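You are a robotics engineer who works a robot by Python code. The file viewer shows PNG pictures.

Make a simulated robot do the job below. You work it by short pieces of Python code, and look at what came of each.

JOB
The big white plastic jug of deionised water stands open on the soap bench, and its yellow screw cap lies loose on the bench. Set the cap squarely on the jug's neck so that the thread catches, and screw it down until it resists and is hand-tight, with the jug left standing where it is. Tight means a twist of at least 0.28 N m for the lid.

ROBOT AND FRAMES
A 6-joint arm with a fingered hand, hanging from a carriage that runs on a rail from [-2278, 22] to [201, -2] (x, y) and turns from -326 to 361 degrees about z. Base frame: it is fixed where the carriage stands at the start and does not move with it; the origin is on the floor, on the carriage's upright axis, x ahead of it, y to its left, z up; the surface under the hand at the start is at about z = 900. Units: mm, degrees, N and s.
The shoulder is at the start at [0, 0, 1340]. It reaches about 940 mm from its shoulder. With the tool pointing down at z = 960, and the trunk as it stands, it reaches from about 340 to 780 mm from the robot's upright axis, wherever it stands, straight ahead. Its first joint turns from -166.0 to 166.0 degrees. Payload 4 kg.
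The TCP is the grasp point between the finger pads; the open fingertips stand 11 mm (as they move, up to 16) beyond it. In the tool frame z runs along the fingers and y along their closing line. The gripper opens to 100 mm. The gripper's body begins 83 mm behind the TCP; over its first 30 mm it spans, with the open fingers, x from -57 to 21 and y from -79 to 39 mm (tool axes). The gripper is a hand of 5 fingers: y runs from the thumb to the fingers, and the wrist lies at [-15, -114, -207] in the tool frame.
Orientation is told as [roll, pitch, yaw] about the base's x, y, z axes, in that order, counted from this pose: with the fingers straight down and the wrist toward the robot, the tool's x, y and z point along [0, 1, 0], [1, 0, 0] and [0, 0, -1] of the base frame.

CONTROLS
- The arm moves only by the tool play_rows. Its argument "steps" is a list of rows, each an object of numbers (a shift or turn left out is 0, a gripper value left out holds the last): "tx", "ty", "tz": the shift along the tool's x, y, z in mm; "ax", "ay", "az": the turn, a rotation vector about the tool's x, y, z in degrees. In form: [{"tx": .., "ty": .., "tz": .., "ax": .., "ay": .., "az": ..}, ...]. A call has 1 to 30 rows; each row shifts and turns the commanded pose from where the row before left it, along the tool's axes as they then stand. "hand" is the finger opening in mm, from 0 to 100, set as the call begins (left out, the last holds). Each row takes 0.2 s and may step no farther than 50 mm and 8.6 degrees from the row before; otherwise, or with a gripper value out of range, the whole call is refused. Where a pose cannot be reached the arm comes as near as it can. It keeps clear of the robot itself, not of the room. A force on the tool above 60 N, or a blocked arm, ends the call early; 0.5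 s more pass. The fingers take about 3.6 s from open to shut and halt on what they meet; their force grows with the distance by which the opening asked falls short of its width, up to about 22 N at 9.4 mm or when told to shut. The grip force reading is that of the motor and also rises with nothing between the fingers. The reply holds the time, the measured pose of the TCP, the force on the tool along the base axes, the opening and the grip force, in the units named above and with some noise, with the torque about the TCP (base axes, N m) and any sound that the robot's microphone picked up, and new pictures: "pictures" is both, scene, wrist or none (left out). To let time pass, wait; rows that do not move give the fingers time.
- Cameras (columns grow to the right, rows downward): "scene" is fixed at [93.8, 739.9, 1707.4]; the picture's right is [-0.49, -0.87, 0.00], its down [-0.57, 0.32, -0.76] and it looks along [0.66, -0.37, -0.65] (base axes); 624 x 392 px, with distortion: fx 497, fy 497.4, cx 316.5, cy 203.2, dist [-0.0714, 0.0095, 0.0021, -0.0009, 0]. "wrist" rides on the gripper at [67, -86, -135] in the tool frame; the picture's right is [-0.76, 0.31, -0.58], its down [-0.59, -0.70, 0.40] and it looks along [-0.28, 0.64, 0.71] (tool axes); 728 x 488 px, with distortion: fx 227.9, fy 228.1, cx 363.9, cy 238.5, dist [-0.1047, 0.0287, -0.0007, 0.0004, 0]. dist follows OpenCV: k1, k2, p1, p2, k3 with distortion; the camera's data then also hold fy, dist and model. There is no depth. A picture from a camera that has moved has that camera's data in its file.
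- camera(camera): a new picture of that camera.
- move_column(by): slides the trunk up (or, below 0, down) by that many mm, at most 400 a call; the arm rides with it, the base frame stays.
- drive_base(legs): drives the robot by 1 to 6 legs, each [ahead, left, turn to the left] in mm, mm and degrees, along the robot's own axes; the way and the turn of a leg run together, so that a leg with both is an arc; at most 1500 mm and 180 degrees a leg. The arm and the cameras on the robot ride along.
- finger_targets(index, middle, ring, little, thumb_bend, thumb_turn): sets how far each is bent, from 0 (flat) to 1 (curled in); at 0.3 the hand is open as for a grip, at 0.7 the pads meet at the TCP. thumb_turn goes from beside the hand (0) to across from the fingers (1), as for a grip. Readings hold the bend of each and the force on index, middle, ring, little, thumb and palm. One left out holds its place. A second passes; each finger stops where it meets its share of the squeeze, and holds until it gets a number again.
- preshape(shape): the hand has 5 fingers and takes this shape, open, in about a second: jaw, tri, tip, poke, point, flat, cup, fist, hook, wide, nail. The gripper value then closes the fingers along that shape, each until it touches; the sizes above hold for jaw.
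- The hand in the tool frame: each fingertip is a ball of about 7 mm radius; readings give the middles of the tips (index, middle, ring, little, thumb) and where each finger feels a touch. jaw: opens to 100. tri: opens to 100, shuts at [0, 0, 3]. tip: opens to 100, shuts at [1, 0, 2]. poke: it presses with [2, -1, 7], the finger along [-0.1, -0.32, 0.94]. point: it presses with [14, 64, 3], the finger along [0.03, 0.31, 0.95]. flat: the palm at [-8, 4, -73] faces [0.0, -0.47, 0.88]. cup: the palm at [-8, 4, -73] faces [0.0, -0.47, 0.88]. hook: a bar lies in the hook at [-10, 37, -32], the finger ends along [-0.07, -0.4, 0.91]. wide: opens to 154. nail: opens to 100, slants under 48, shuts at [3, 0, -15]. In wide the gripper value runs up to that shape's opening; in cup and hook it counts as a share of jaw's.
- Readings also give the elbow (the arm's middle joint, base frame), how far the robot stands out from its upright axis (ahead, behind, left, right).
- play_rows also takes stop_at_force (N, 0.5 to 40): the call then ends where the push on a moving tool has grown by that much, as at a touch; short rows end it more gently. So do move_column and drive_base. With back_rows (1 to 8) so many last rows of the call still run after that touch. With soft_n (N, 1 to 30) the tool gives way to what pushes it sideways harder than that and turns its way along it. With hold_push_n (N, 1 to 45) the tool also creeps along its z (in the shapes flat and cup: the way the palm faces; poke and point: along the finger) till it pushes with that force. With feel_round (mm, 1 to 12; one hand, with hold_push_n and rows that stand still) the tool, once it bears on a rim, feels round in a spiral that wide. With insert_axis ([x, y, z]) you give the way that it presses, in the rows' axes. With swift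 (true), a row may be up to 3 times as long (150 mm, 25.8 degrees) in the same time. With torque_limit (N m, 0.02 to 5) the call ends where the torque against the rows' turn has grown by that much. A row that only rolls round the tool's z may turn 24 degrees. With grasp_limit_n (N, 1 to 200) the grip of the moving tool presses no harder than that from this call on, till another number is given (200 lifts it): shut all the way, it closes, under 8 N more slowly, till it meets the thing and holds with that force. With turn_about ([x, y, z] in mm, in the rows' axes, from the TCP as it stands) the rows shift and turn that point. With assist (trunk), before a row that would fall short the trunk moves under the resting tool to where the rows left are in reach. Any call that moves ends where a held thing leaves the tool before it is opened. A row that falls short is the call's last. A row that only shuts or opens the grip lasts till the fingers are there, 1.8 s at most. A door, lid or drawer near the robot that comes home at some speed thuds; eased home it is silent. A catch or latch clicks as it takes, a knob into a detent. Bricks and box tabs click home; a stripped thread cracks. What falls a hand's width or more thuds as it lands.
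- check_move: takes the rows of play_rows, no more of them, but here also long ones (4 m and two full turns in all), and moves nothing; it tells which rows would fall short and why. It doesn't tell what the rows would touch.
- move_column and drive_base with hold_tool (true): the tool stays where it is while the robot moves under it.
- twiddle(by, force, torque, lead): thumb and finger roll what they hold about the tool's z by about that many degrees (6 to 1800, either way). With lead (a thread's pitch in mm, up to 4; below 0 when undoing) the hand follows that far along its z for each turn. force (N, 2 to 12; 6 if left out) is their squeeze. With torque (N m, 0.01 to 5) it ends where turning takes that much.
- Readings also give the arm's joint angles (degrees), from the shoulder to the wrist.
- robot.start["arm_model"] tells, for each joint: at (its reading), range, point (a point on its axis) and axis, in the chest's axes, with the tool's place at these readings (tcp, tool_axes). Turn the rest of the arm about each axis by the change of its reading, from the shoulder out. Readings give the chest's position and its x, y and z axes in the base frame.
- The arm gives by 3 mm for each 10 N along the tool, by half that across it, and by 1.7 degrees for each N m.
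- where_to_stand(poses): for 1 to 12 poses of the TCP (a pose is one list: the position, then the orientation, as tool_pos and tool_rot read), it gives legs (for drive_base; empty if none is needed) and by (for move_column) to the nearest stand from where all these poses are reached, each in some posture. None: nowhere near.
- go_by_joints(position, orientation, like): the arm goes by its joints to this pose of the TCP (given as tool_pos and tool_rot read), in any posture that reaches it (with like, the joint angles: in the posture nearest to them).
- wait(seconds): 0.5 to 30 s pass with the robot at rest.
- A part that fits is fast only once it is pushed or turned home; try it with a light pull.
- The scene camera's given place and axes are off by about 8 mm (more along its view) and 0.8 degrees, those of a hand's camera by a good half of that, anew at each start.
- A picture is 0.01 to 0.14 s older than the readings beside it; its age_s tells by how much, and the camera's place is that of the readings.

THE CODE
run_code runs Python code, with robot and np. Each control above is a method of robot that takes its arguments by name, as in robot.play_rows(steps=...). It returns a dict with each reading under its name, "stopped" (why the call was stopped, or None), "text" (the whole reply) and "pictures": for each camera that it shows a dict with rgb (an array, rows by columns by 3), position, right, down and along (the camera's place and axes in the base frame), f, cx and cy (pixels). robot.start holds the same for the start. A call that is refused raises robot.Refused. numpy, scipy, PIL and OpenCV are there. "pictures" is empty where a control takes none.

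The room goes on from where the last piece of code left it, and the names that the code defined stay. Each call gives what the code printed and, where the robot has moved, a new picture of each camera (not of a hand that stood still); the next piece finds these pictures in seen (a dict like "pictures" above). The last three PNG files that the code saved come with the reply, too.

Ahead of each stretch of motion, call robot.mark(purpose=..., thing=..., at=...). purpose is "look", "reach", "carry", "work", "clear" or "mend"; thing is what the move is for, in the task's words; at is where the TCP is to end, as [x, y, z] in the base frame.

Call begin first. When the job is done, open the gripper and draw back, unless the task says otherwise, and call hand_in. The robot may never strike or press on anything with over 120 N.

Request:
begin()

```text
The code runs in /workdir/runs/start0.
time_s: 0.0
tool_pos: [526.3, 404.7, 982.1]
tool_rot: [0.0, 0.0, 0.1]
force: [-0.2, 0.6, 0.5]
moment: [0.0, -0.01, 0.01]
opening: 99.6
grasp_force: 0.0
shape: jaw
bend: [0.3, 0.3, 0.3, 0.3, 0.3, 0.98]
finger forces: [0.0, 0.0, 0.1, 0.0, 0.0, 0.1]
fingertips: [[6.1, 54.8, 0.1], [-10.3, 57.5, 4.4], [-28.0, 56.9, -0.5], [-42.9, 52.4, -21.3], [-0.1, -57.3, 3.0]]
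joint angles: [-51.2, 49.6, 0.0, 62.2, 83.5, -61.9, -37.8]
elbow: [191.5, 238.2, 1125.1]
trunk travel left (down, up): [-452.0, 148.0]
robot x, y, heading: [-2.6, -0.3, -0.2]
stands out: [597.0, 100.0, 493.0, 100.0]
chest position: [0.5, -1.2, 1339.8]
chest axes: [[1.0, 0.0, 0.0], [0.0, 1.0, 0.0], [0.0, 0.0, 1.0]]
at 0 s; pictures: scene, wrist
```

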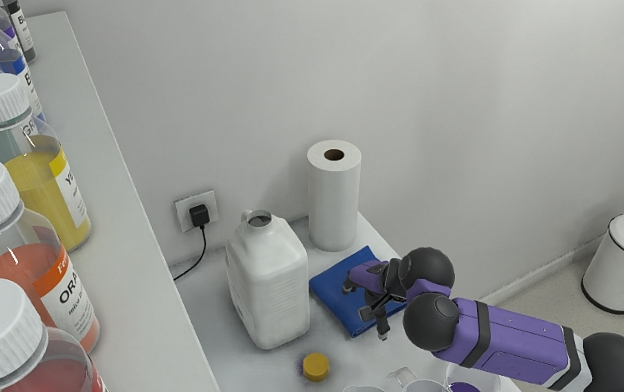

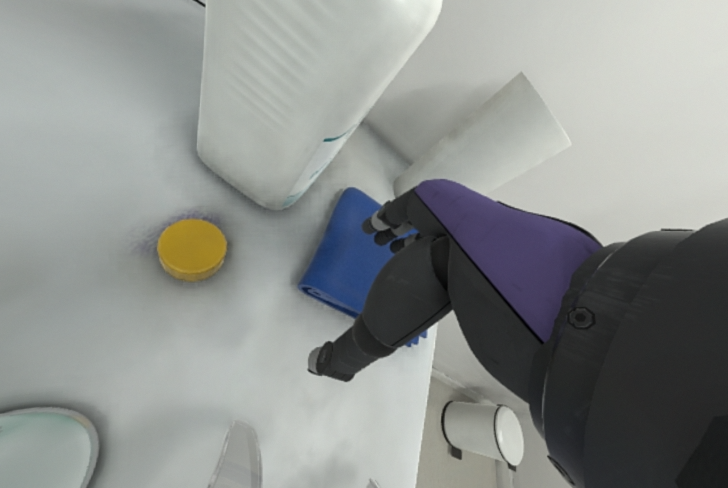

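```python
import numpy as np, cv2
from PIL import Image
s=robot.start
for k,v in s.items():
    if k!='pictures': print(k, v)
for c,p in s['pictures'].items():
    print(c,{k:v for k,v in p.items() if k!='rgb'})
sc=s['pictures']['scene']['rgb']; wr=s['pictures']['wrist']['rgb']
Image.fromarray(sc[180:392,190:450]).resize((260*5,212*5),Image.LANCZOS).save('a.png')
Image.fromarray(wr).resize((728*2,488*2),Image.LANCZOS).save('b.png')
Image.fromarray(sc).resize((624*2,392*2),Image.LANCZOS).save('c.png')
```

```text
stopped None
text time_s: 0.0
tool_pos: [526.3, 404.7, 982.1]
tool_rot: [0.0, 0.0, 0.1]
force: [-0.2, 0.6, 0.5]
moment: [0.0, -0.01, 0.01]
opening: 99.6
grasp_force: 0.0
shape: jaw
bend: [0.3, 0.3, 0.3, 0.3, 0.3, 0.98]
finger forces: [0.0, 0.0, 0.1, 0.0, 0.0, 0.1]
fingertips: [[6.1, 54.8, 0.1], [-10.3, 57.5, 4.4], [-28.0, 56.9, -0.5], [-42.9, 52.4, -21.3], [-0.1, -57.3, 3.0]]
joint angles: [-51.2, 49.6, 0.0, 62.2, 83.5, -61.9, -37.8]
elbow: [191.5, 238.2, 1125.1]
trunk travel left (down, up): [-452.0, 148.0]
robot x, y, heading: [-2.6, -0.3, -0.2]
stands out: [597.0, 100.0, 493.0, 100.0]
chest position: [0.5, -1.2, 1339.8]
chest axes: [[1.0, 0.0, 0.0], [0.0, 1.0, 0.0], [0.0, 0.0, 1.0]]
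time_s 0.0
tool_pos [526.3, 404.7, 982.1]
tool_rot [0.0, 0.0, 0.1]
force [-0.2, 0.6, 0.5]
moment [0.0, -0.01, 0.01]
opening 99.6
grasp_force 0.0
shape jaw
bend [0.3, 0.3, 0.3, 0.3, 0.3, 0.98]
finger forces [0.0, 0.0, 0.1, 0.0, 0.0, 0.1]
fingertips [[6.1, 54.8, 0.1], [-10.3, 57.5, 4.4], [-28.0, 56.9, -0.5], [-42.9, 52.4, -21.3], [-0.1, -57.3, 3.0]]
joint angles [-51.2, 49.6, 0.0, 62.2, 83.5, -61.9, -37.8]
elbow [191.5, 238.2, 1125.1]
trunk travel left (down, up) [-452.0, 148.0]
robot x, y, heading [-2.6, -0.3, -0.2]
stands out [597.0, 100.0, 493.0, 100.0]
chest position [0.5, -1.2, 1339.8]
chest axes [[1.0, 0.0, 0.0], [0.0, 1.0, 0.0], [0.0, 0.0, 1.0]]
arm_model {'at': [-51.24, 49.58, 0.0, 62.24, 83.52, -61.86, -37.81], 'range': [[-164.0, 164.0], [-66.0, 124.0], [0.0, 0.0], [2.0, 147.0], [-84.0, 84.0], [-115.0, 115.0], [-172.0, 172.0]], 'point': [[0.0, 0.0, 102.8], [0.0, 0.0, 0.0], [53.1, 66.1, -72.2], [192.1, 239.3, -212.1], [346.0, 430.9, -154.1], [411.6, 388.7, -150.9], [453.7, 388.8, -206.8]], 'axis': [[0.0, 0.0, -1.0], [0.7798, -0.6261, 0.0], [0.0, 0.0, 0.0], [0.7798, -0.6261, 0.0], [0.2326, 0.2897, -0.9284], [-0.4895, -0.79, -0.3692], [0.6015, 0.0006, -0.7989]], 'slides': [False, False, False, False, False, False, False], 'tcp': [525.8, 403.9, -357.8], 'tool_axes': [[-0.0002, 1.0, 0.0006], [1.0, 0.0002, -0.0004], [-0.0004, 0.0006, -1.0]]}
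scene {'position': array([  93.8,  739.9, 1707.4]), 'right': array([-0.487 , -0.8734,  0.    ]), 'down': array([-0.5665,  0.3159, -0.7611]), 'along': array([ 0.6647, -0.3707, -0.6487]), 'f': 497.0, 'cx': 316.5, 'cy': 203.2, 'fy': 497.4, 'dist': array([-0.0714,  0.0095,  0.0021, -0.0009,  0.    ]), 'model': 'radial', 'age_s': 0.022}
wrist {'position': array([ 439.9,  471. , 1114.9]), 'right': array([ 0.3071, -0.7568,  0.5771]), 'down': array([-0.7031, -0.5891, -0.3983]), 'along': array([ 0.6414, -0.2834, -0.713 ]), 'f': 227.9, 'cx': 363.9, 'cy': 238.5, 'fy': 228.1, 'dist': array([-0.1047,  0.0287, -0.0007,  0.0004,  0.    ]), 'model': 'radial', 'age_s': 0.036}
at 0 s; pictures: a.png, b.png, c.png
```

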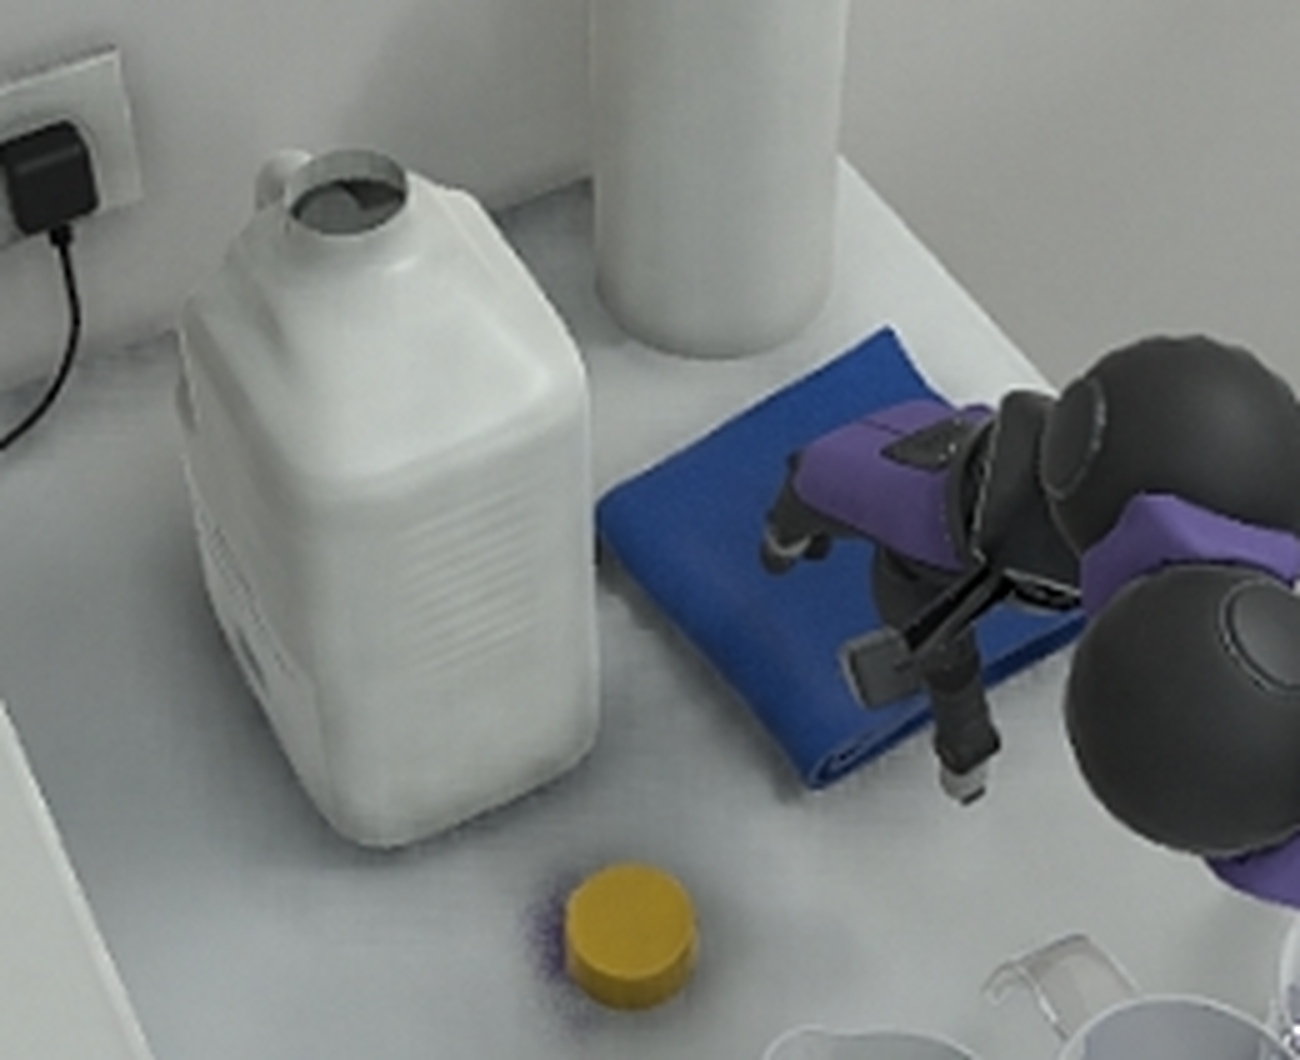

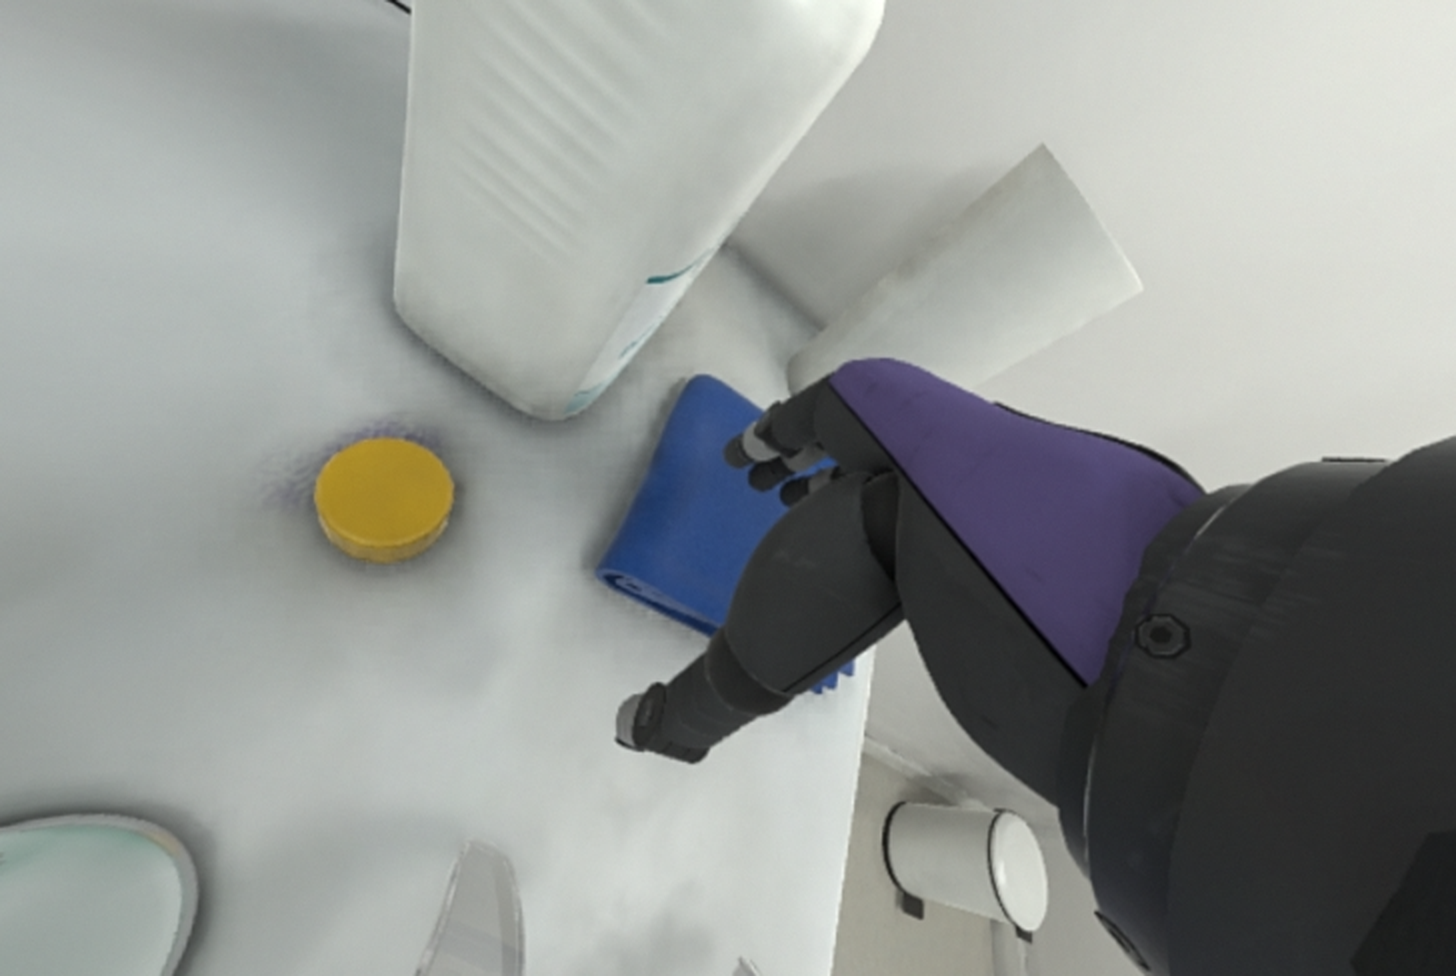

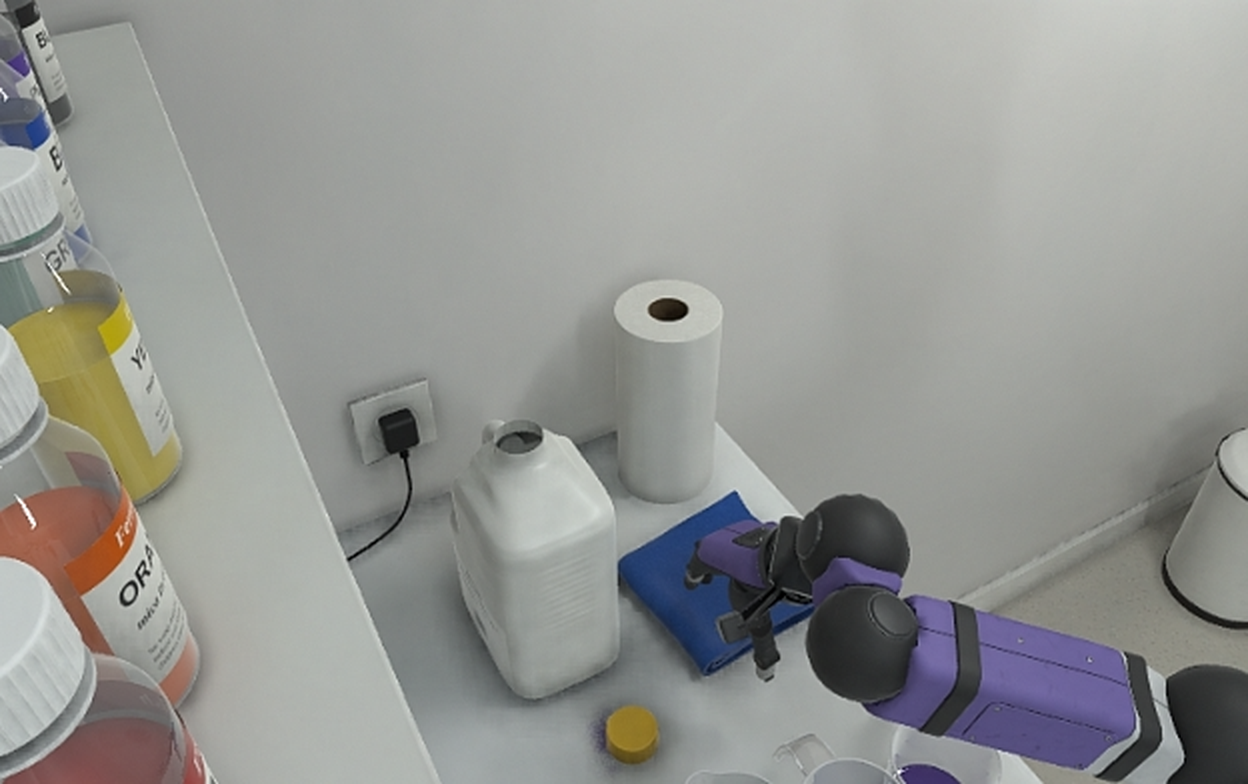

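```python
from scipy.spatial.transform import Rotation as Rot
from scipy.optimize import least_squares
def K(p): return np.array([[p['f'],0,p['cx']],[0,p.get('fy',p['f']),p['cy']],[0,0,1.]])
def Rc(p): return np.array([p['right'],p['down'],p['along']],float)
def ray(p,uv):
    n=cv2.undistortPointsIter(np.array(uv,float).reshape(-1,1,2),K(p),np.array(p['dist'],float),None,None,(3,100,1e-9)).reshape(-1,2)
    d=np.c_[n,np.ones(len(n))]@Rc(p); d/=np.linalg.norm(d,axis=1)[:,None]
    return d if len(d)>1 else d[0]
def proj(p,P):
    P=np.array(P,float).reshape(-1,3); c=(P-p['position'])@Rc(p).T
    uv,_=cv2.projectPoints(c,np.zeros(3),np.zeros(3),K(p),np.array(p['dist'],float))
    return uv.reshape(-1,2)
def onz(p,uv,z):
    d=np.atleast_2d(ray(p,uv)); o=np.array(p['position']); return np.squeeze(o+d*((z-o[2])/d[:,2])[:,None])
def tri(obs):
    A=np.zeros((3,3));b=np.zeros(3)
    for p,uv in obs:
        d=ray(p,uv);M=np.eye(3)-np.outer(d,d);A+=M;b+=M@p['position']
    X=np.linalg.solve(A,b)
    return X,[np.linalg.norm(np.cross(ray(p,uv),X-p['position'])) for p,uv in obs]
S0=s['pictures']['scene'];W0=s['pictures']['wrist']
def up(x,y,x0=190,y0=180,k=5): return (x0+(x+.5)/k-.5,y0+(y+.5)/k-.5)
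print('cap top',tri([(S0,up(631,921)),(W0,(384/2-.25,491/2-.25))]))
print('cloth corner',tri([(S0,up(812,788)),(W0,(597/2,573/2))]))
print('cloth corner2',tri([(S0,up(602,500)),(W0,(697/2,376/2))]))
R0=np.array([[0,1,0],[1,0,0],[0,0,-1.]]).T
def Rtool(rot): return Rot.from_euler('xyz',rot,degrees=True).as_matrix()@R0
tips=np.array(s['tool_pos'])+np.array(s['fingertips'])@Rtool(s['tool_rot']).T
print(tips); print((proj(S0,tips)-[190,180]+.5)*5, (proj(W0,tips)+.5)*2)
for z in (900,910,920,925): print(z,onz(S0,up(631,921),z),onz(W0,(192,245.5),z))
for z in (1120,1150,1180,1200): print(z,onz(S0,up(348,192),z))
for uv in [(385,850),(595,745),(325,825),(210,600)]: print(onz(S0,up(*uv),900))
for uv in [(397,315),(530,415),(560,421),(590,405)]: print(onz(W0,np.array(uv)/2,900))
# average several frames
def avg(cam,n=8):
    ps=[robot.camera(camera=cam)['pictures'][cam] for i in range(n)]
    p=dict(ps[-1]); p['rgb']=np.mean([q['rgb'].astype(float) for q in ps],0).round().astype(np.uint8)
    for k in ('position','right','down','along'): p[k]=np.mean([q[k] for q in ps],0)
    print(cam,[q['position'] for q in ps][:3])
    return p
SA=avg('scene');WA=avg('wrist')
def crop(p,x0,y0,x1,y1,k,name,pts=None,curves=None,gain=None):
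    im=p['rgb'][y0:y1,x0:x1]
    if gain is not None: im=np.clip((im.astype(float)-gain[0])*255/(gain[1]-gain[0]),0,255).astype(np.uint8)
    im=cv2.resize(im,None,fx=k,fy=k,interpolation=cv2.INTER_CUBIC)
    if pts is not None:
        for u in np.array(pts).reshape(-1,2):
            q=(u-[x0,y0]+.5)*k-.5; cv2.circle(im,(int(round(q[0])),int(round(q[1]))),3,(255,0,0),-1)
    if curves is not None:
        for c in curves:
            q=((c-[x0,y0]+.5)*k-.5).round().astype(np.int32); cv2.polylines(im,[q],False,(255,0,0),1)
    Image.fromarray(im).save(name)
crop(SA,230,195,290,245,18,'a.png')
crop(SA,290,340,345,392,18,'b.png')
crop(WA,145,205,240,295,10,'c.png')
```

```text
cap top (array([494.71612981, 514.13835864, 953.31793684]), [np.float64(4.132793433818666), np.float64(4.132793433818467)])
cloth corner (array([493.14884032, 446.99773353, 989.35411663]), [np.float64(1.1112325972552286), np.float64(1.1112325972554689)])
cloth corner2 (array([684.68646827, 431.28202307, 918.03192049]), [np.float64(12.696326658124656), np.float64(12.696326658124697)])
[[ 581.08927003  410.8956347   982.        ]
 [ 583.8178893   394.50037207  977.7       ]
 [ 583.24878253  376.79935183  982.6       ]
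 [ 578.77479478  361.89152055 1003.4       ]
 [ 469.00026181  404.49999284  979.1       ]]
[[770.33516718 584.85096461]
 [803.52391935 570.23079019]
 [844.94190201 544.75540298]
 [888.47213887 501.22083998]
 [956.60724589 808.07552468]] [[756.15332165 453.37298736]
 [778.05508287 474.82089298]
 [811.90365839 493.78522969]
 [866.56250327 502.97961121]
 [666.03413585 717.49529628]]
900 [527.74902685 499.24261669 900.        ] [507.36607821 525.6639565  900.        ]
910 [522.3743795  502.22326301 910.        ] [504.22666089 523.12026378 910.        ]
920 [516.99973216 505.20390932 920.        ] [501.08724357 520.57657107 920.        ]
925 [514.31240848 506.69423248 925.        ] [499.51753491 519.30472471 925.        ]
1120 [ 709.80215948  511.92673716 1120.        ]
1150 [ 678.34137503  523.56990686 1150.        ]
1180 [ 646.88059058  535.21307657 1180.        ]
1200 [ 625.90673428  542.97518971 1200.        ]
[598.58015531 565.09275582 900.        ]
[601.77091654 474.0655895  900.        ]
[619.42917429 580.32455689 900.        ]
[740.47440749 578.13416148 900.        ]
[582.47013848 582.81747332 900.        ]
[581.65575435 502.51766877 900.        ]
[589.99977665 488.86851675 900.        ]
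[611.51831547 482.00470477 900.        ]
scene [array([  93.8,  739.9, 1707.4]), array([  93.8,  739.9, 1707.4]), array([  93.8,  739.9, 1707.4])]
wrist [array([ 439.9,  471. , 1114.9]), array([ 439.9,  471. , 1114.9]), array([ 439.9,  471. , 1114.9])]
at 0 s; pictures: a.png, b.png, c.png
```

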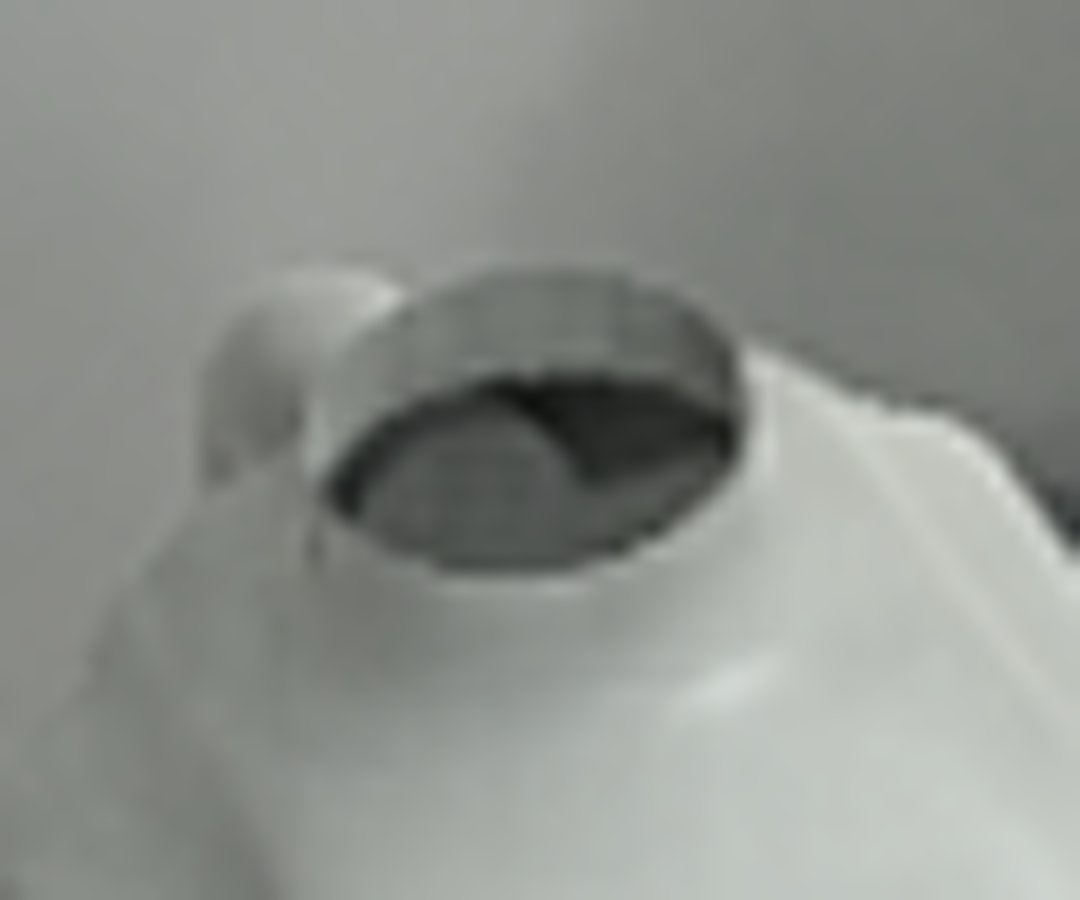

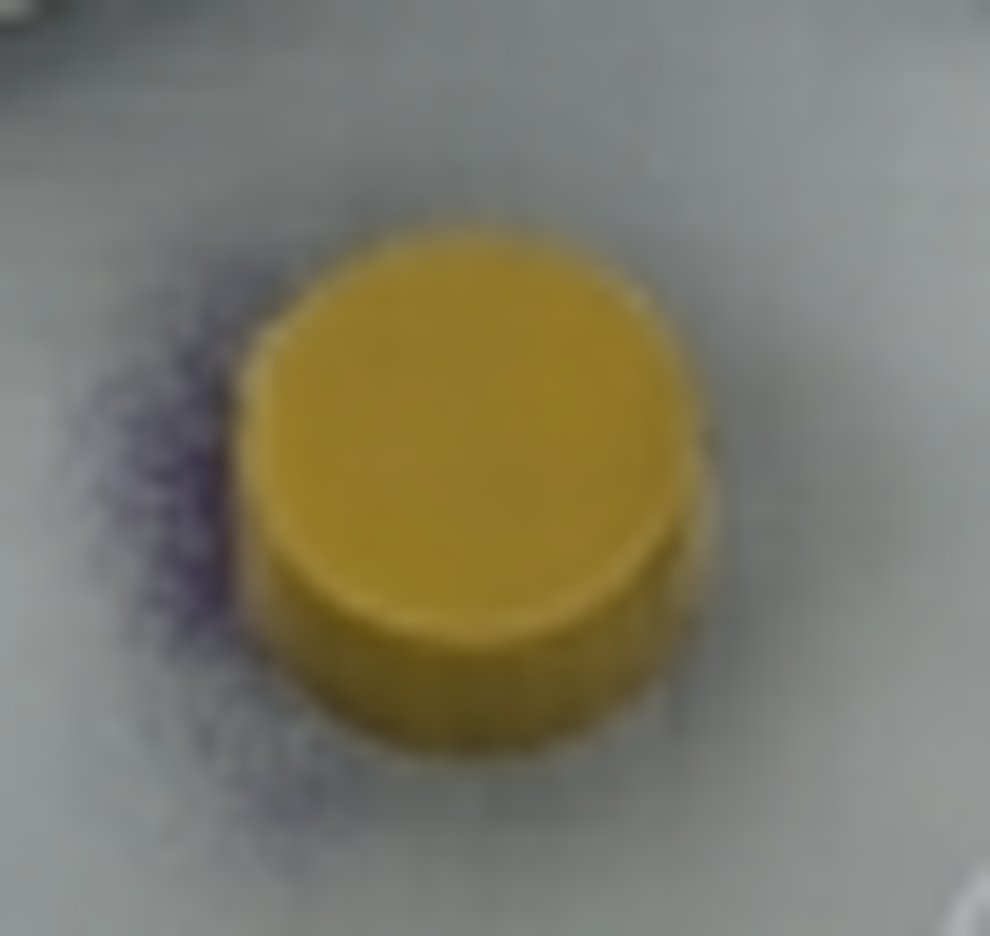

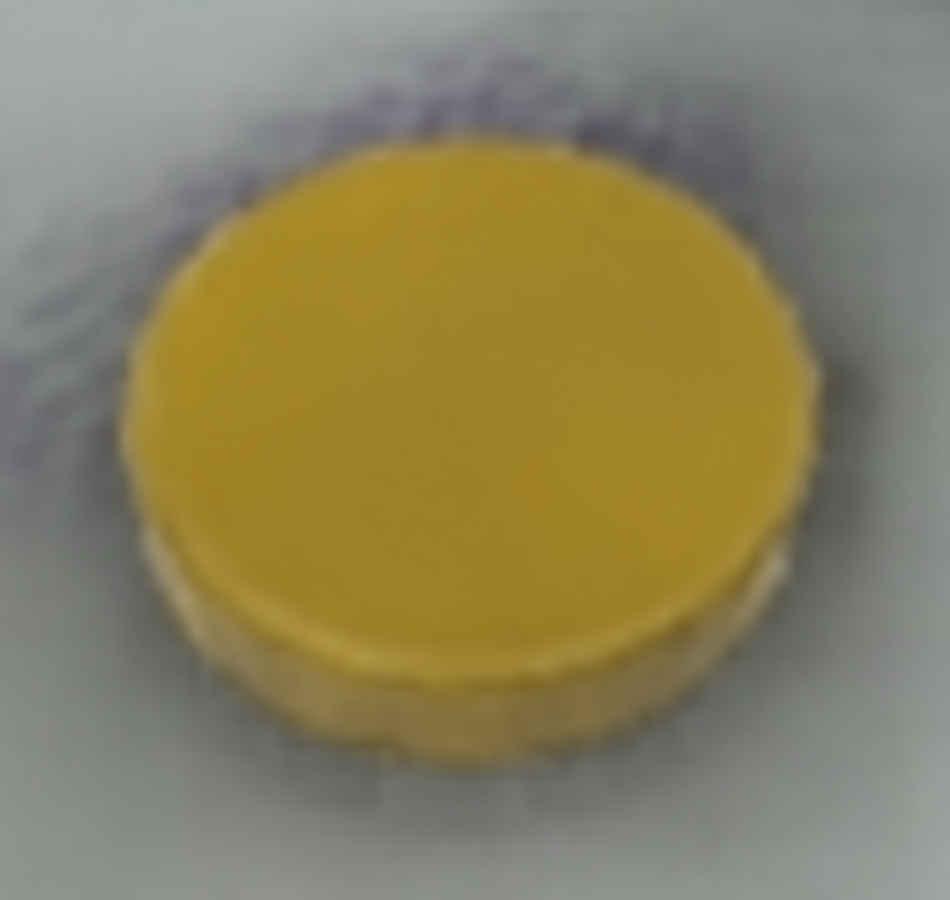

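```python
def upk(pts,x0,y0,k): return (np.array(pts,float)+.5)/k-.5+[x0,y0]
def fitc(P):
    A=np.c_[2*P[:,:2],np.ones(len(P))];b=(P[:,:2]**2).sum(1);c=np.linalg.lstsq(A,b,rcond=None)[0]
    r=np.sqrt(c[2]+c[0]**2+c[1]**2);return c[:2].round(1),round(r,2),(np.linalg.norm(P[:,:2]-c[:2],axis=1)-r).std().round(2)
capS=upk([(470,226),(600,262),(680,350),(703,440),(660,555),(570,628),(470,648),(350,617),(265,535),(238,440),(262,340),(350,260)],290,340,18)
capSb=upk([(470,762),(350,730),(600,725),(280,670),(670,650)],290,340,18)
capW=upk([(470,137),(620,160),(740,240),(805,335),(820,410),(770,540),(640,645),(450,688),(290,645),(170,545),(124,430),(150,325),(240,215),(350,155)],145,205,10)
capWb=upk([(470,768),(330,738),(220,665),(620,735),(730,650)],145,205,10)
neckS=upk([(560,266),(680,295),(742,370),(735,460),(650,538),(510,575),(390,550),(320,480),(330,385),(420,300)],230,195,18)
for z in (915,920,925,930): print(z,fitc(onz(SA,capS,z)),fitc(onz(WA,capW,z)))
for z in (895,900,905): print(z,fitc(onz(SA,capSb,z)),fitc(onz(WA,capWb,z)))
for z in (1140,1160,1180): print(z,fitc(onz(SA,neckS,z)))
print('shelf')
for z in (1300,1350,1400,1450,1500): print(onz(SA,[(66,11),(220,392)],z).round())
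print('wall',onz(SA,[(358,211),(308,216),(224,247),(400,258)],900).round())
print('roll',onz(SA,[(333,251),(309,236),(356,234)],900).round(), onz(SA,(334,154),1130))
print('beakers',[onz(SA,[(362,387),(400,370),(426,380),(463,384),(470,365)],z).round() for z in (950,1000)])
print('wrist items',[onz(WA,[(50,407),(99,450),(240,422),(372,480)],z).round() for z in (900,950,1000)])
am=s['arm_model']
AT=np.array(am['at']);PT=np.array(am['point']);AX=np.array(am['axis']);RG=np.array(am['range'])
def fk(q,allp=False):
    R=np.eye(3);t=np.zeros(3);pts=[]
    for i in range(7):
        pts.append(R@PT[i]+t)
        if i==2: continue
        Ri=Rot.from_rotvec(AX[i]/np.linalg.norm(AX[i])*np.radians(q[i]-AT[i])).as_matrix()
        t=R@(PT[i]-Ri@PT[i])+t;R=R@Ri
    p=R@np.array(am['tcp'])+t;Rt=R@np.array(am['tool_axes']).T
    return (p,Rt,np.array(pts)) if allp else (p,Rt)
IDX=[0,1,3,4,5,6]
def ik(pos,rot,chest,q0):
    Rg=Rtool(rot);pg=np.array(pos)-chest
    def full(x):
        q=np.zeros(7);q[IDX]=x;return q
    def f(x):
        p,R=fk(full(x));return np.r_[p-pg,Rot.from_matrix(R@Rg.T).as_rotvec()*300]
    r=least_squares(f,np.clip(np.array(q0)[IDX],RG[IDX,0]+.01,RG[IDX,1]-.01),bounds=(RG[IDX,0],RG[IDX,1]))
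    return full(r.x),np.linalg.norm(r.fun)
np.set_printoptions(suppress=True,precision=2,linewidth=160)
for chest in ([0,0,1340],[200,-2,1340],[200,-2,1480]):
  for pos in ([503,519,912],[655,540,1175]):
    print('chest',chest,'pos',pos)
    q=np.array([-50,40,0,60,0,-60,0.])
    for yaw in range(-60,181,15):
        qq,e=ik(pos,[0,0,yaw],np.array(chest),q)
        if e<1: print('  ',yaw,qq.round(0),round(e,1))
```

```text
915 (array([520.2, 503.8]), np.float64(23.36), np.float64(0.24)) (array([504.2, 521.4]), np.float64(23.22), np.float64(0.22))
920 (array([517.5, 505.3]), np.float64(23.21), np.float64(0.24)) (array([502.6, 520.1]), np.float64(22.64), np.float64(0.21))
925 (array([514.8, 506.8]), np.float64(23.06), np.float64(0.24)) (array([500.9, 518.8]), np.float64(22.06), np.float64(0.21))
930 (array([512.1, 508.2]), np.float64(22.92), np.float64(0.23)) (array([499.3, 517.6]), np.float64(21.48), np.float64(0.2))
895 (array([518.6, 504.7]), np.float64(22.64), np.float64(0.07)) (array([502.8, 520.2]), np.float64(22.46), np.float64(0.1))
900 (array([516. , 506.2]), np.float64(22.5), np.float64(0.07)) (array([501.3, 519.1]), np.float64(21.95), np.float64(0.1))
905 (array([513.4, 507.6]), np.float64(22.36), np.float64(0.07)) (array([499.9, 517.9]), np.float64(21.44), np.float64(0.1))
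1140 (array([689.5, 519.6]), np.float64(21.09), np.float64(0.57))
1160 (array([668.5, 527.4]), np.float64(20.35), np.float64(0.55))
1180 (array([647.5, 535.2]), np.float64(19.61), np.float64(0.53))
shelf
[[1444.  689. 1300.]
 [ 329.  706. 1300.]]
[[1279.  695. 1350.]
 [ 300.  710. 1350.]]
[[1113.  701. 1400.]
 [ 271.  714. 1400.]]
[[ 947.  707. 1450.]
 [ 242.  718. 1450.]]
[[ 781.  714. 1500.]
 [ 214.  723. 1500.]]
wall [[846. 204. 900.]
 [889. 320. 900.]
 [890. 537. 900.]
 [667. 208. 900.]]
roll [[758. 327. 900.]
 [827. 351. 900.]
 [779. 252. 900.]] [ 802.47321881  304.0118041  1130.        ]
beakers [array([[426., 469., 950.],
       [420., 395., 950.],
       [383., 369., 950.],
       [347., 319., 950.],
       [368., 285., 950.]]), array([[ 404.,  487., 1000.],
       [ 399.,  418., 1000.],
       [ 364.,  393., 1000.],
       [ 330.,  347., 1000.],
       [ 350.,  315., 1000.]])]
wrist items [array([[397., 513., 900.],
       [387., 480., 900.],
       [416., 417., 900.],
       [409., 285., 900.]]), array([[407., 503., 950.],
       [399., 478., 950.],
       [421., 430., 950.],
       [416., 328., 950.]]), array([[ 417.,  493., 1000.],
       [ 411.,  476., 1000.],
       [ 427.,  442., 1000.],
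       [ 423.,  372., 1000.]])]
chest [0, 0, 1340] pos [503, 519, 912]
   0 [-58.  60.   0.  23.  51. -49.   8.] 0.0
   15 [-55.  50.   0.  45.  45. -56.  -6.] 0.0
   30 [-51.  45.   0.  55.  27. -62.  -7.] 0.0
   45 [-45.  43.   0.  58.  -1. -64.   0.] 0.0
   60 [-39.  46.   0.  52. -26. -60.   6.] 0.0
   75 [-35.  54.   0.  37. -41. -54.   1.] 0.0
chest [0, 0, 1340] pos [655, 540, 1175]
chest [200, -2, 1340] pos [503, 519, 912]
   -30 [-78.  68.   0.   3.  82. -55.  32.] 0.0
   30 [-74.  33.   0.  80.  78. -65. -40.] 0.0
   45 [-69.  28.   0.  88.  58. -73. -37.] 0.0
   60 [-56.  23.   0.  93. -11. -78.   8.] 0.0
   75 [-47.  30.   0.  85. -61. -71.  36.] 0.0
   90 [-44.  36.   0.  75. -76. -63.  35.] 0.0
   105 [-42.  42.   0.  63. -84. -57.  25.] 0.0
   135 [-41.  61.   0.  21. -83. -53. -13.] 0.0
chest [200, -2, 1340] pos [655, 540, 1175]
   30 [ -46.   64.    0.   68.  -56. -102.   69.] 0.0
   45 [-48.  58.   0.  77. -12. -98.  14.] 0.0
   60 [-51.  62.   0.  71.  39. -98. -46.] 0.0
chest [200, -2, 1480] pos [503, 519, 912]
   0 [-77.  39.   0.  38.  63. -49.  19.] 0.0
   15 [-75.  31.   0.  55.  55. -51.   6.] 0.0
   30 [-71.  24.   0.  66.  41. -53.   0.] 0.0
   45 [-65.  20.   0.  72.  21. -55.  -1.] 0.0
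   60 [-58.  20.   0.  73.  -3. -55.   0.] 0.0
   75 [-51.  22.   0.  69. -25. -54.   1.] 0.0
   90 [-46.  28.   0.  59. -42. -51.  -3.] 0.0
   105 [-44.  36.   0.  45. -52. -48. -12.] 0.0
   120 [-43.  50.   0.  17. -54. -43. -31.] 0.0
chest [200, -2, 1480] pos [655, 540, 1175]
   0 [-64.  67.   0.  34.  79. -57. -18.] 0.0
   15 [-62.  59.   0.  51.  77. -63. -34.] 0.0
   30 [-59.  54.   0.  62.  67. -71. -42.] 0.0
   45 [-54.  48.   0.  71.  38. -81. -31.] 0.0
   60 [-41.  52.   0.  65. -55. -76.  38.] 0.0
   75 [-37.  58.   0.  53. -67. -67.  34.] 0.0
   90 [-36.  66.   0.  37. -70. -59.  19.] 0.0
at 0 s; pictures: none, as the robot has not moved
```

```python
def rows_from(p0,R_0,poses):
    rows=[];p=np.array(p0,float);R=R_0
    for pn,Rn in poses:
        t=R.T@(np.array(pn)-p);a=Rot.from_matrix(R.T@Rn).as_rotvec(degrees=True)
        rows.append(dict(zip(('tx','ty','tz','ax','ay','az'),[round(float(v),3) for v in np.r_[t,a]])))
        p=np.array(pn,float);R=Rn
    return rows
def bez(P,t):
    P=[np.array(x,float) for x in P]
    while len(P)>1: P=[(1-t)*a+t*b for a,b in zip(P[:-1],P[1:])]
    return P[0]
def path(p0,rot0,ctrl,rot1,n,ease=True):
    out=[]
    for i in range(1,n+1):
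        t=i/n
        if ease: t=0.5*t+0.5*(3*t*t-2*t**3)
        out.append((bez([p0]+list(ctrl),t),Rtool((1-t)*np.array(rot0,float)+t*np.array(rot1,float))))
    return rows_from(p0,Rtool(rot0),out)
LOG=[]
def show(r):
    LOG.append(r);print(r['text']);return r
rows=path(s['tool_pos'],[0,0,0],[[500,430,982],[502,519,985],[502,519,955]],[0,0,15],9)
print(robot.check_move(steps=rows)['text'])
robot.mark(purpose='reach',thing='yellow screw cap',at=[503,519,920])
r=show(robot.preshape(shape='tri'))
```

```text
every row is in reach
fingertips at the last pose, as now bent (base frame): [[553.0, 538.0, 955.0], [559.0, 522.0, 951.0], [564.0, 506.0, 955.0], [564.0, 490.0, 976.0], [445.0, 503.0, 952.0]]
time_s: 0.9
tool_pos: [526.2, 404.7, 982.1]
tool_rot: [0.0, 0.0, 0.1]
force: [0.2, -0.5, -0.5]
moment: [0.0, -0.02, -0.01]
opening: 99.8
grasp_force: 0.0
shape: tri
bend: [0.31, 0.3, 0.91, 0.92, 0.29, 0.98]
finger forces: [0.1, 0.0, 0.0, 0.1, 0.0, 0.0]
fingertips: [[9.1, 55.5, -0.6], [-9.8, 57.1, 4.3], [-24.0, -16.5, -35.1], [-35.3, -14.3, -42.1], [-0.1, -57.3, 3.0]]
joint angles: [-51.2, 49.6, 0.0, 62.2, 83.5, -61.8, -37.8]
elbow: [191.5, 238.2, 1125.1]
trunk travel left (down, up): [-452.0, 148.0]
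robot x, y, heading: [-2.6, -0.3, -0.2]
stands out: [597.0, 100.0, 493.0, 100.0]
chest position: [0.5, -1.2, 1339.8]
chest axes: [[1.0, 0.0, 0.0], [0.0, 1.0, 0.0], [0.0, 0.0, 1.0]]
at 1 s; pictures: scene, wrist
```

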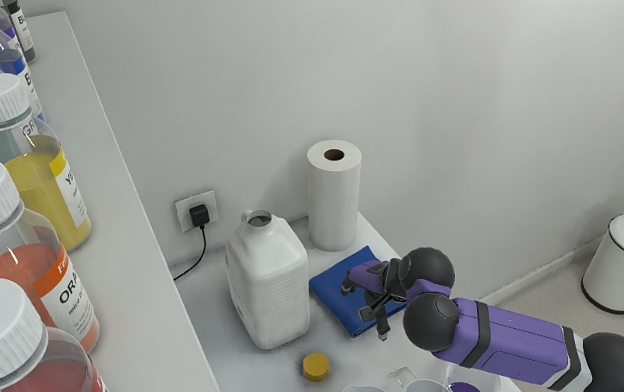

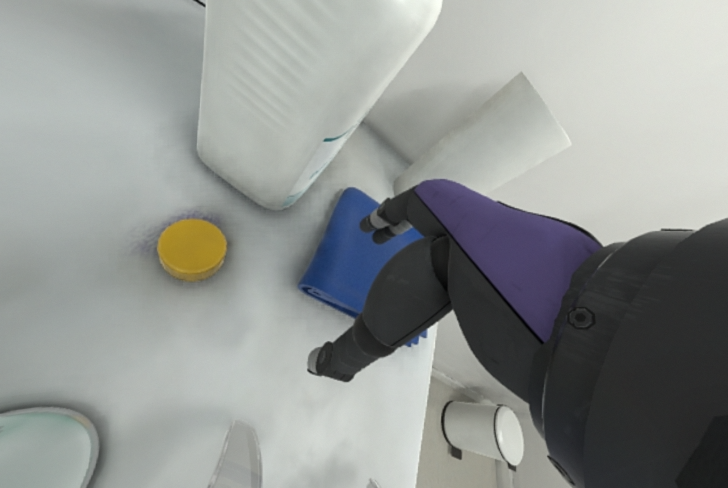

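```python
r=show(robot.play_rows(steps=rows,hand=68))
W1=avg('wrist',5);S1=avg('scene',5);r1=r
def tipsW(r): return np.array(r['tool_pos'])+np.array(r['fingertips'])@Rtool(r['tool_rot']).T
crop(W1,250,190,450,390,6,'a.png',pts=proj(W1,tipsW(r)))
crop(S1,260,280,380,392,10,'b.png',pts=proj(S1,tipsW(r)))
```

```text
time_s: 3.2
tool_pos: [502.0, 517.6, 954.9]
tool_rot: [0.0, 0.2, 15.0]
force: [0.5, -0.6, 0.2]
moment: [0.01, -0.02, 0.03]
opening: 68.6
grasp_force: 0.2
shape: tri
bend: [0.43, 0.43, 0.94, 0.96, 0.43, 0.99]
finger forces: [0.0, 0.1, 0.0, 0.1, 0.0, 0.1]
fingertips: [[8.7, 41.3, 3.7], [-8.5, 40.1, 4.1], [-22.6, -16.9, -41.5], [-34.0, -15.9, -48.0], [-0.2, -42.4, 2.7]]
joint angles: [-56.0, 52.3, 0.0, 48.7, 53.7, -60.7, -15.1]
elbow: [172.1, 262.8, 1141.7]
joints allow a turn about the tool's z of: [20.0, -20.0]
trunk travel left (down, up): [-452.0, 148.0]
robot x, y, heading: [-2.6, -0.3, -0.2]
stands out: [571.0, 98.0, 574.0, 100.0]
chest position: [0.5, -1.3, 1339.8]
chest axes: [[1.0, 0.0, 0.0001], [0.0, 1.0, -0.0001], [-0.0001, 0.0001, 1.0]]
wrist [array([ 401. ,  560.9, 1088.4]), array([ 401. ,  560.9, 1088.4]), array([ 401. ,  560.9, 1088.4])]
scene [array([  93.8,  739.9, 1707.4]), array([  93.8,  739.9, 1707.4]), array([  93.8,  739.9, 1707.4])]
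at 3 s; pictures: scene, wrist, a.png, b.png
```

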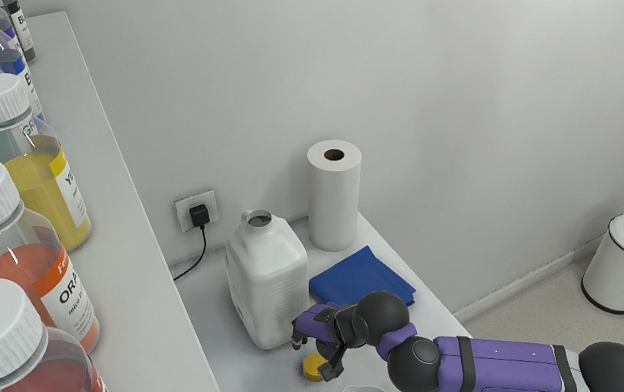

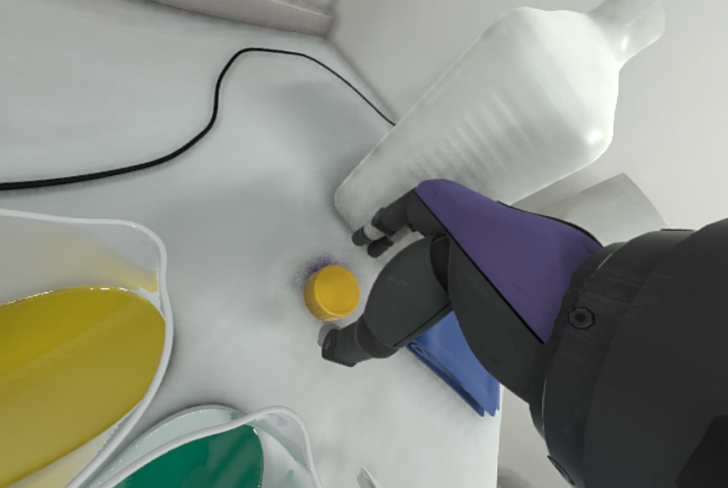

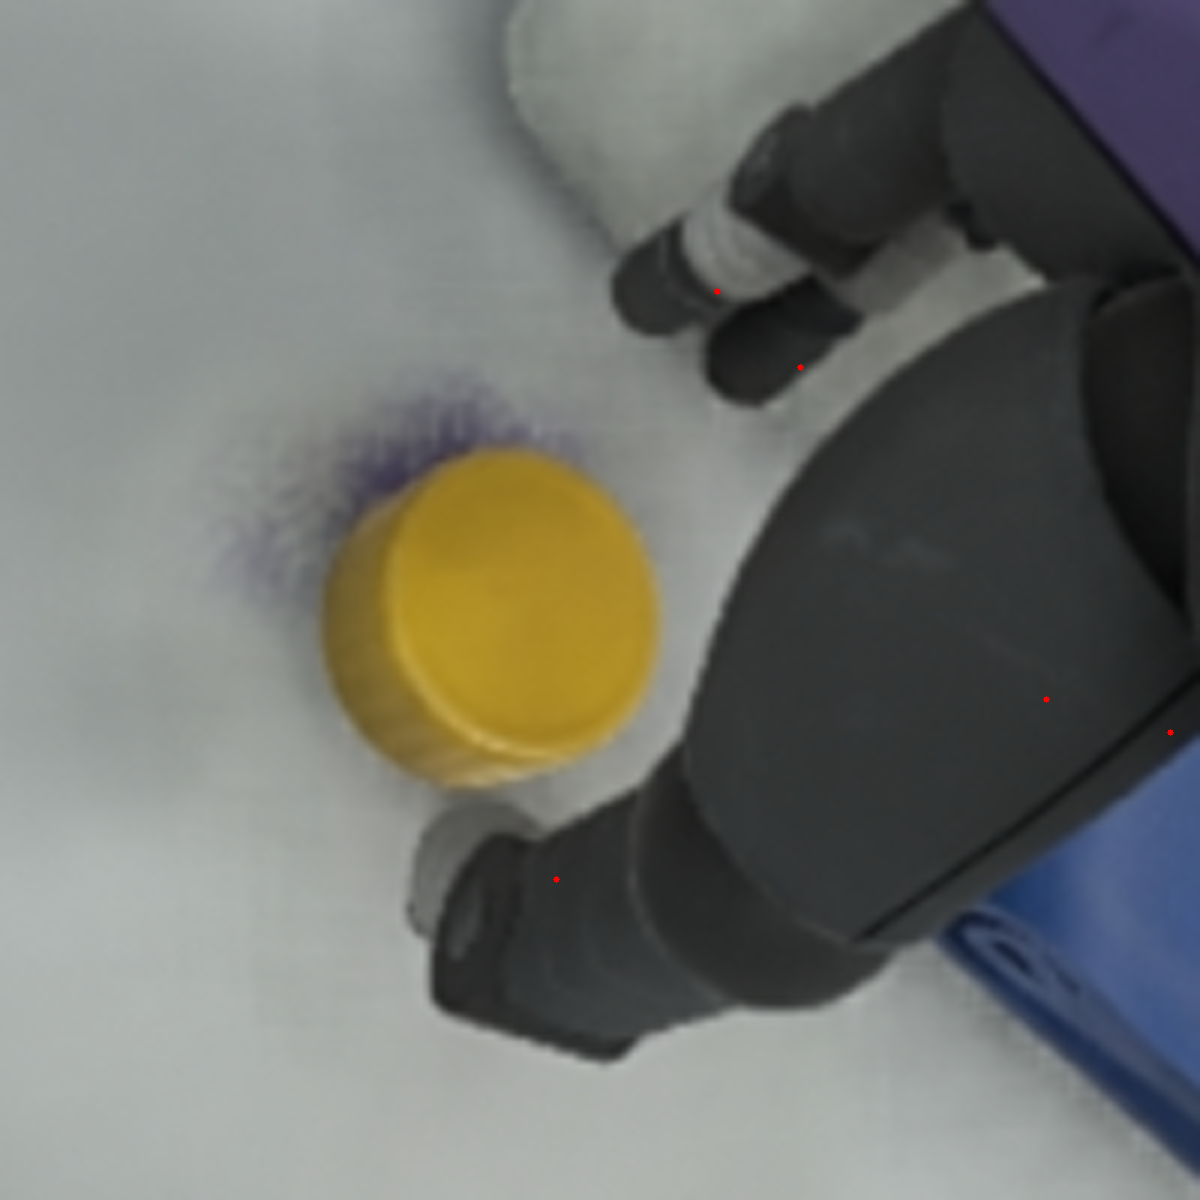

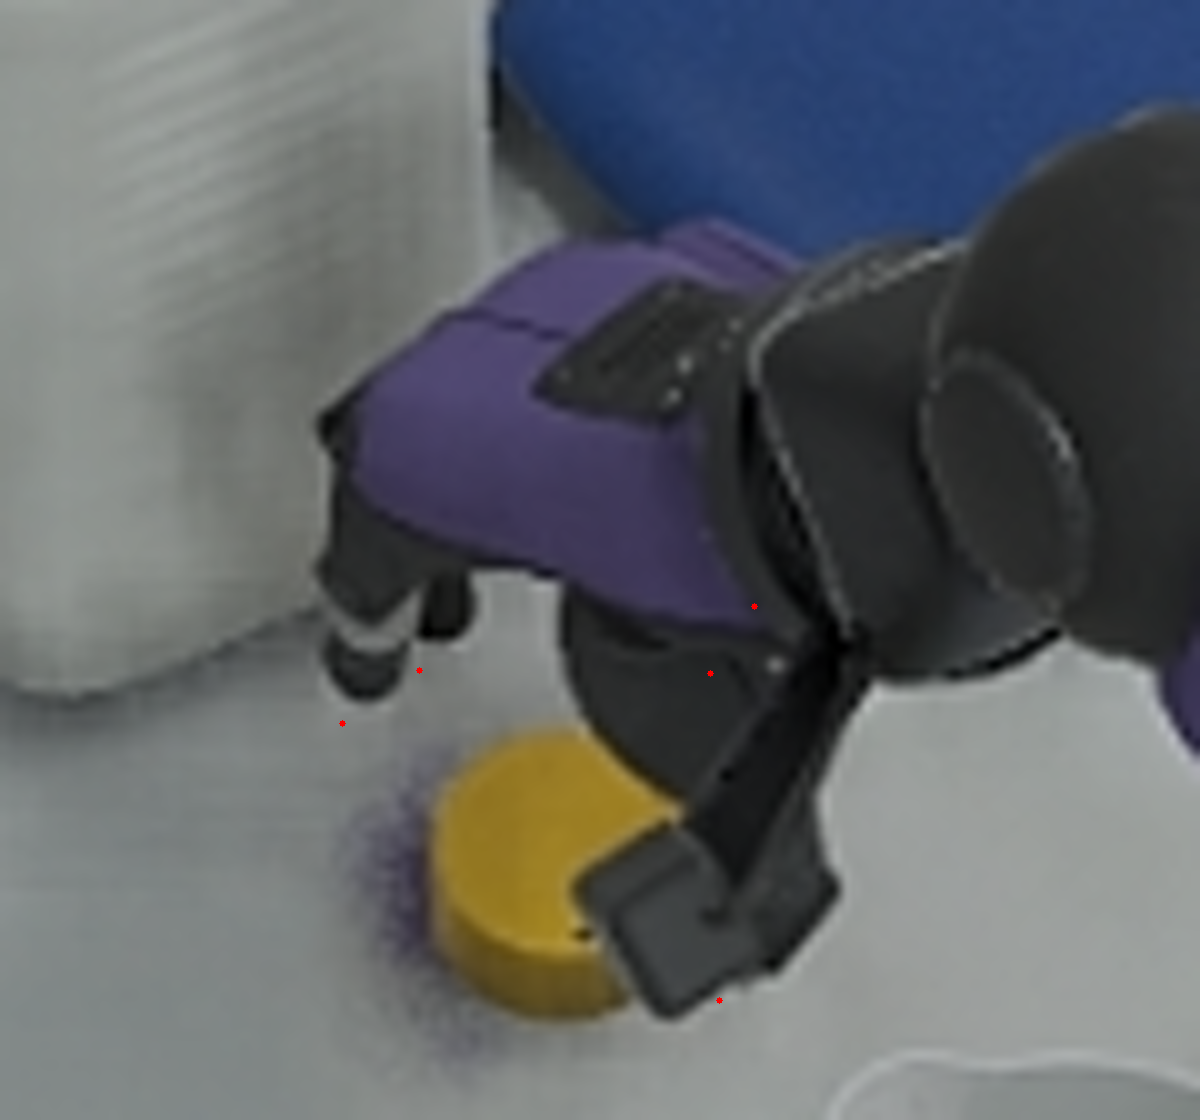

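```python
crop(W1,0,180,400,488,3,'a.png')
crop(W1,560,0,728,250,5,'b.png',gain=(120,240))
crop(WA,290,180,440,390,6,'c.png',pts=proj(WA,tipsW(s)))
print(tri([(W1,(292,412)),(S1,(347-2.2,388+5.5))]))
```

```text
(array([409.79, 516.8 , 991.52]), [np.float64(4.090558057753471), np.float64(4.090558057753435)])
at 3 s; pictures: a.png, b.png, c.png
```

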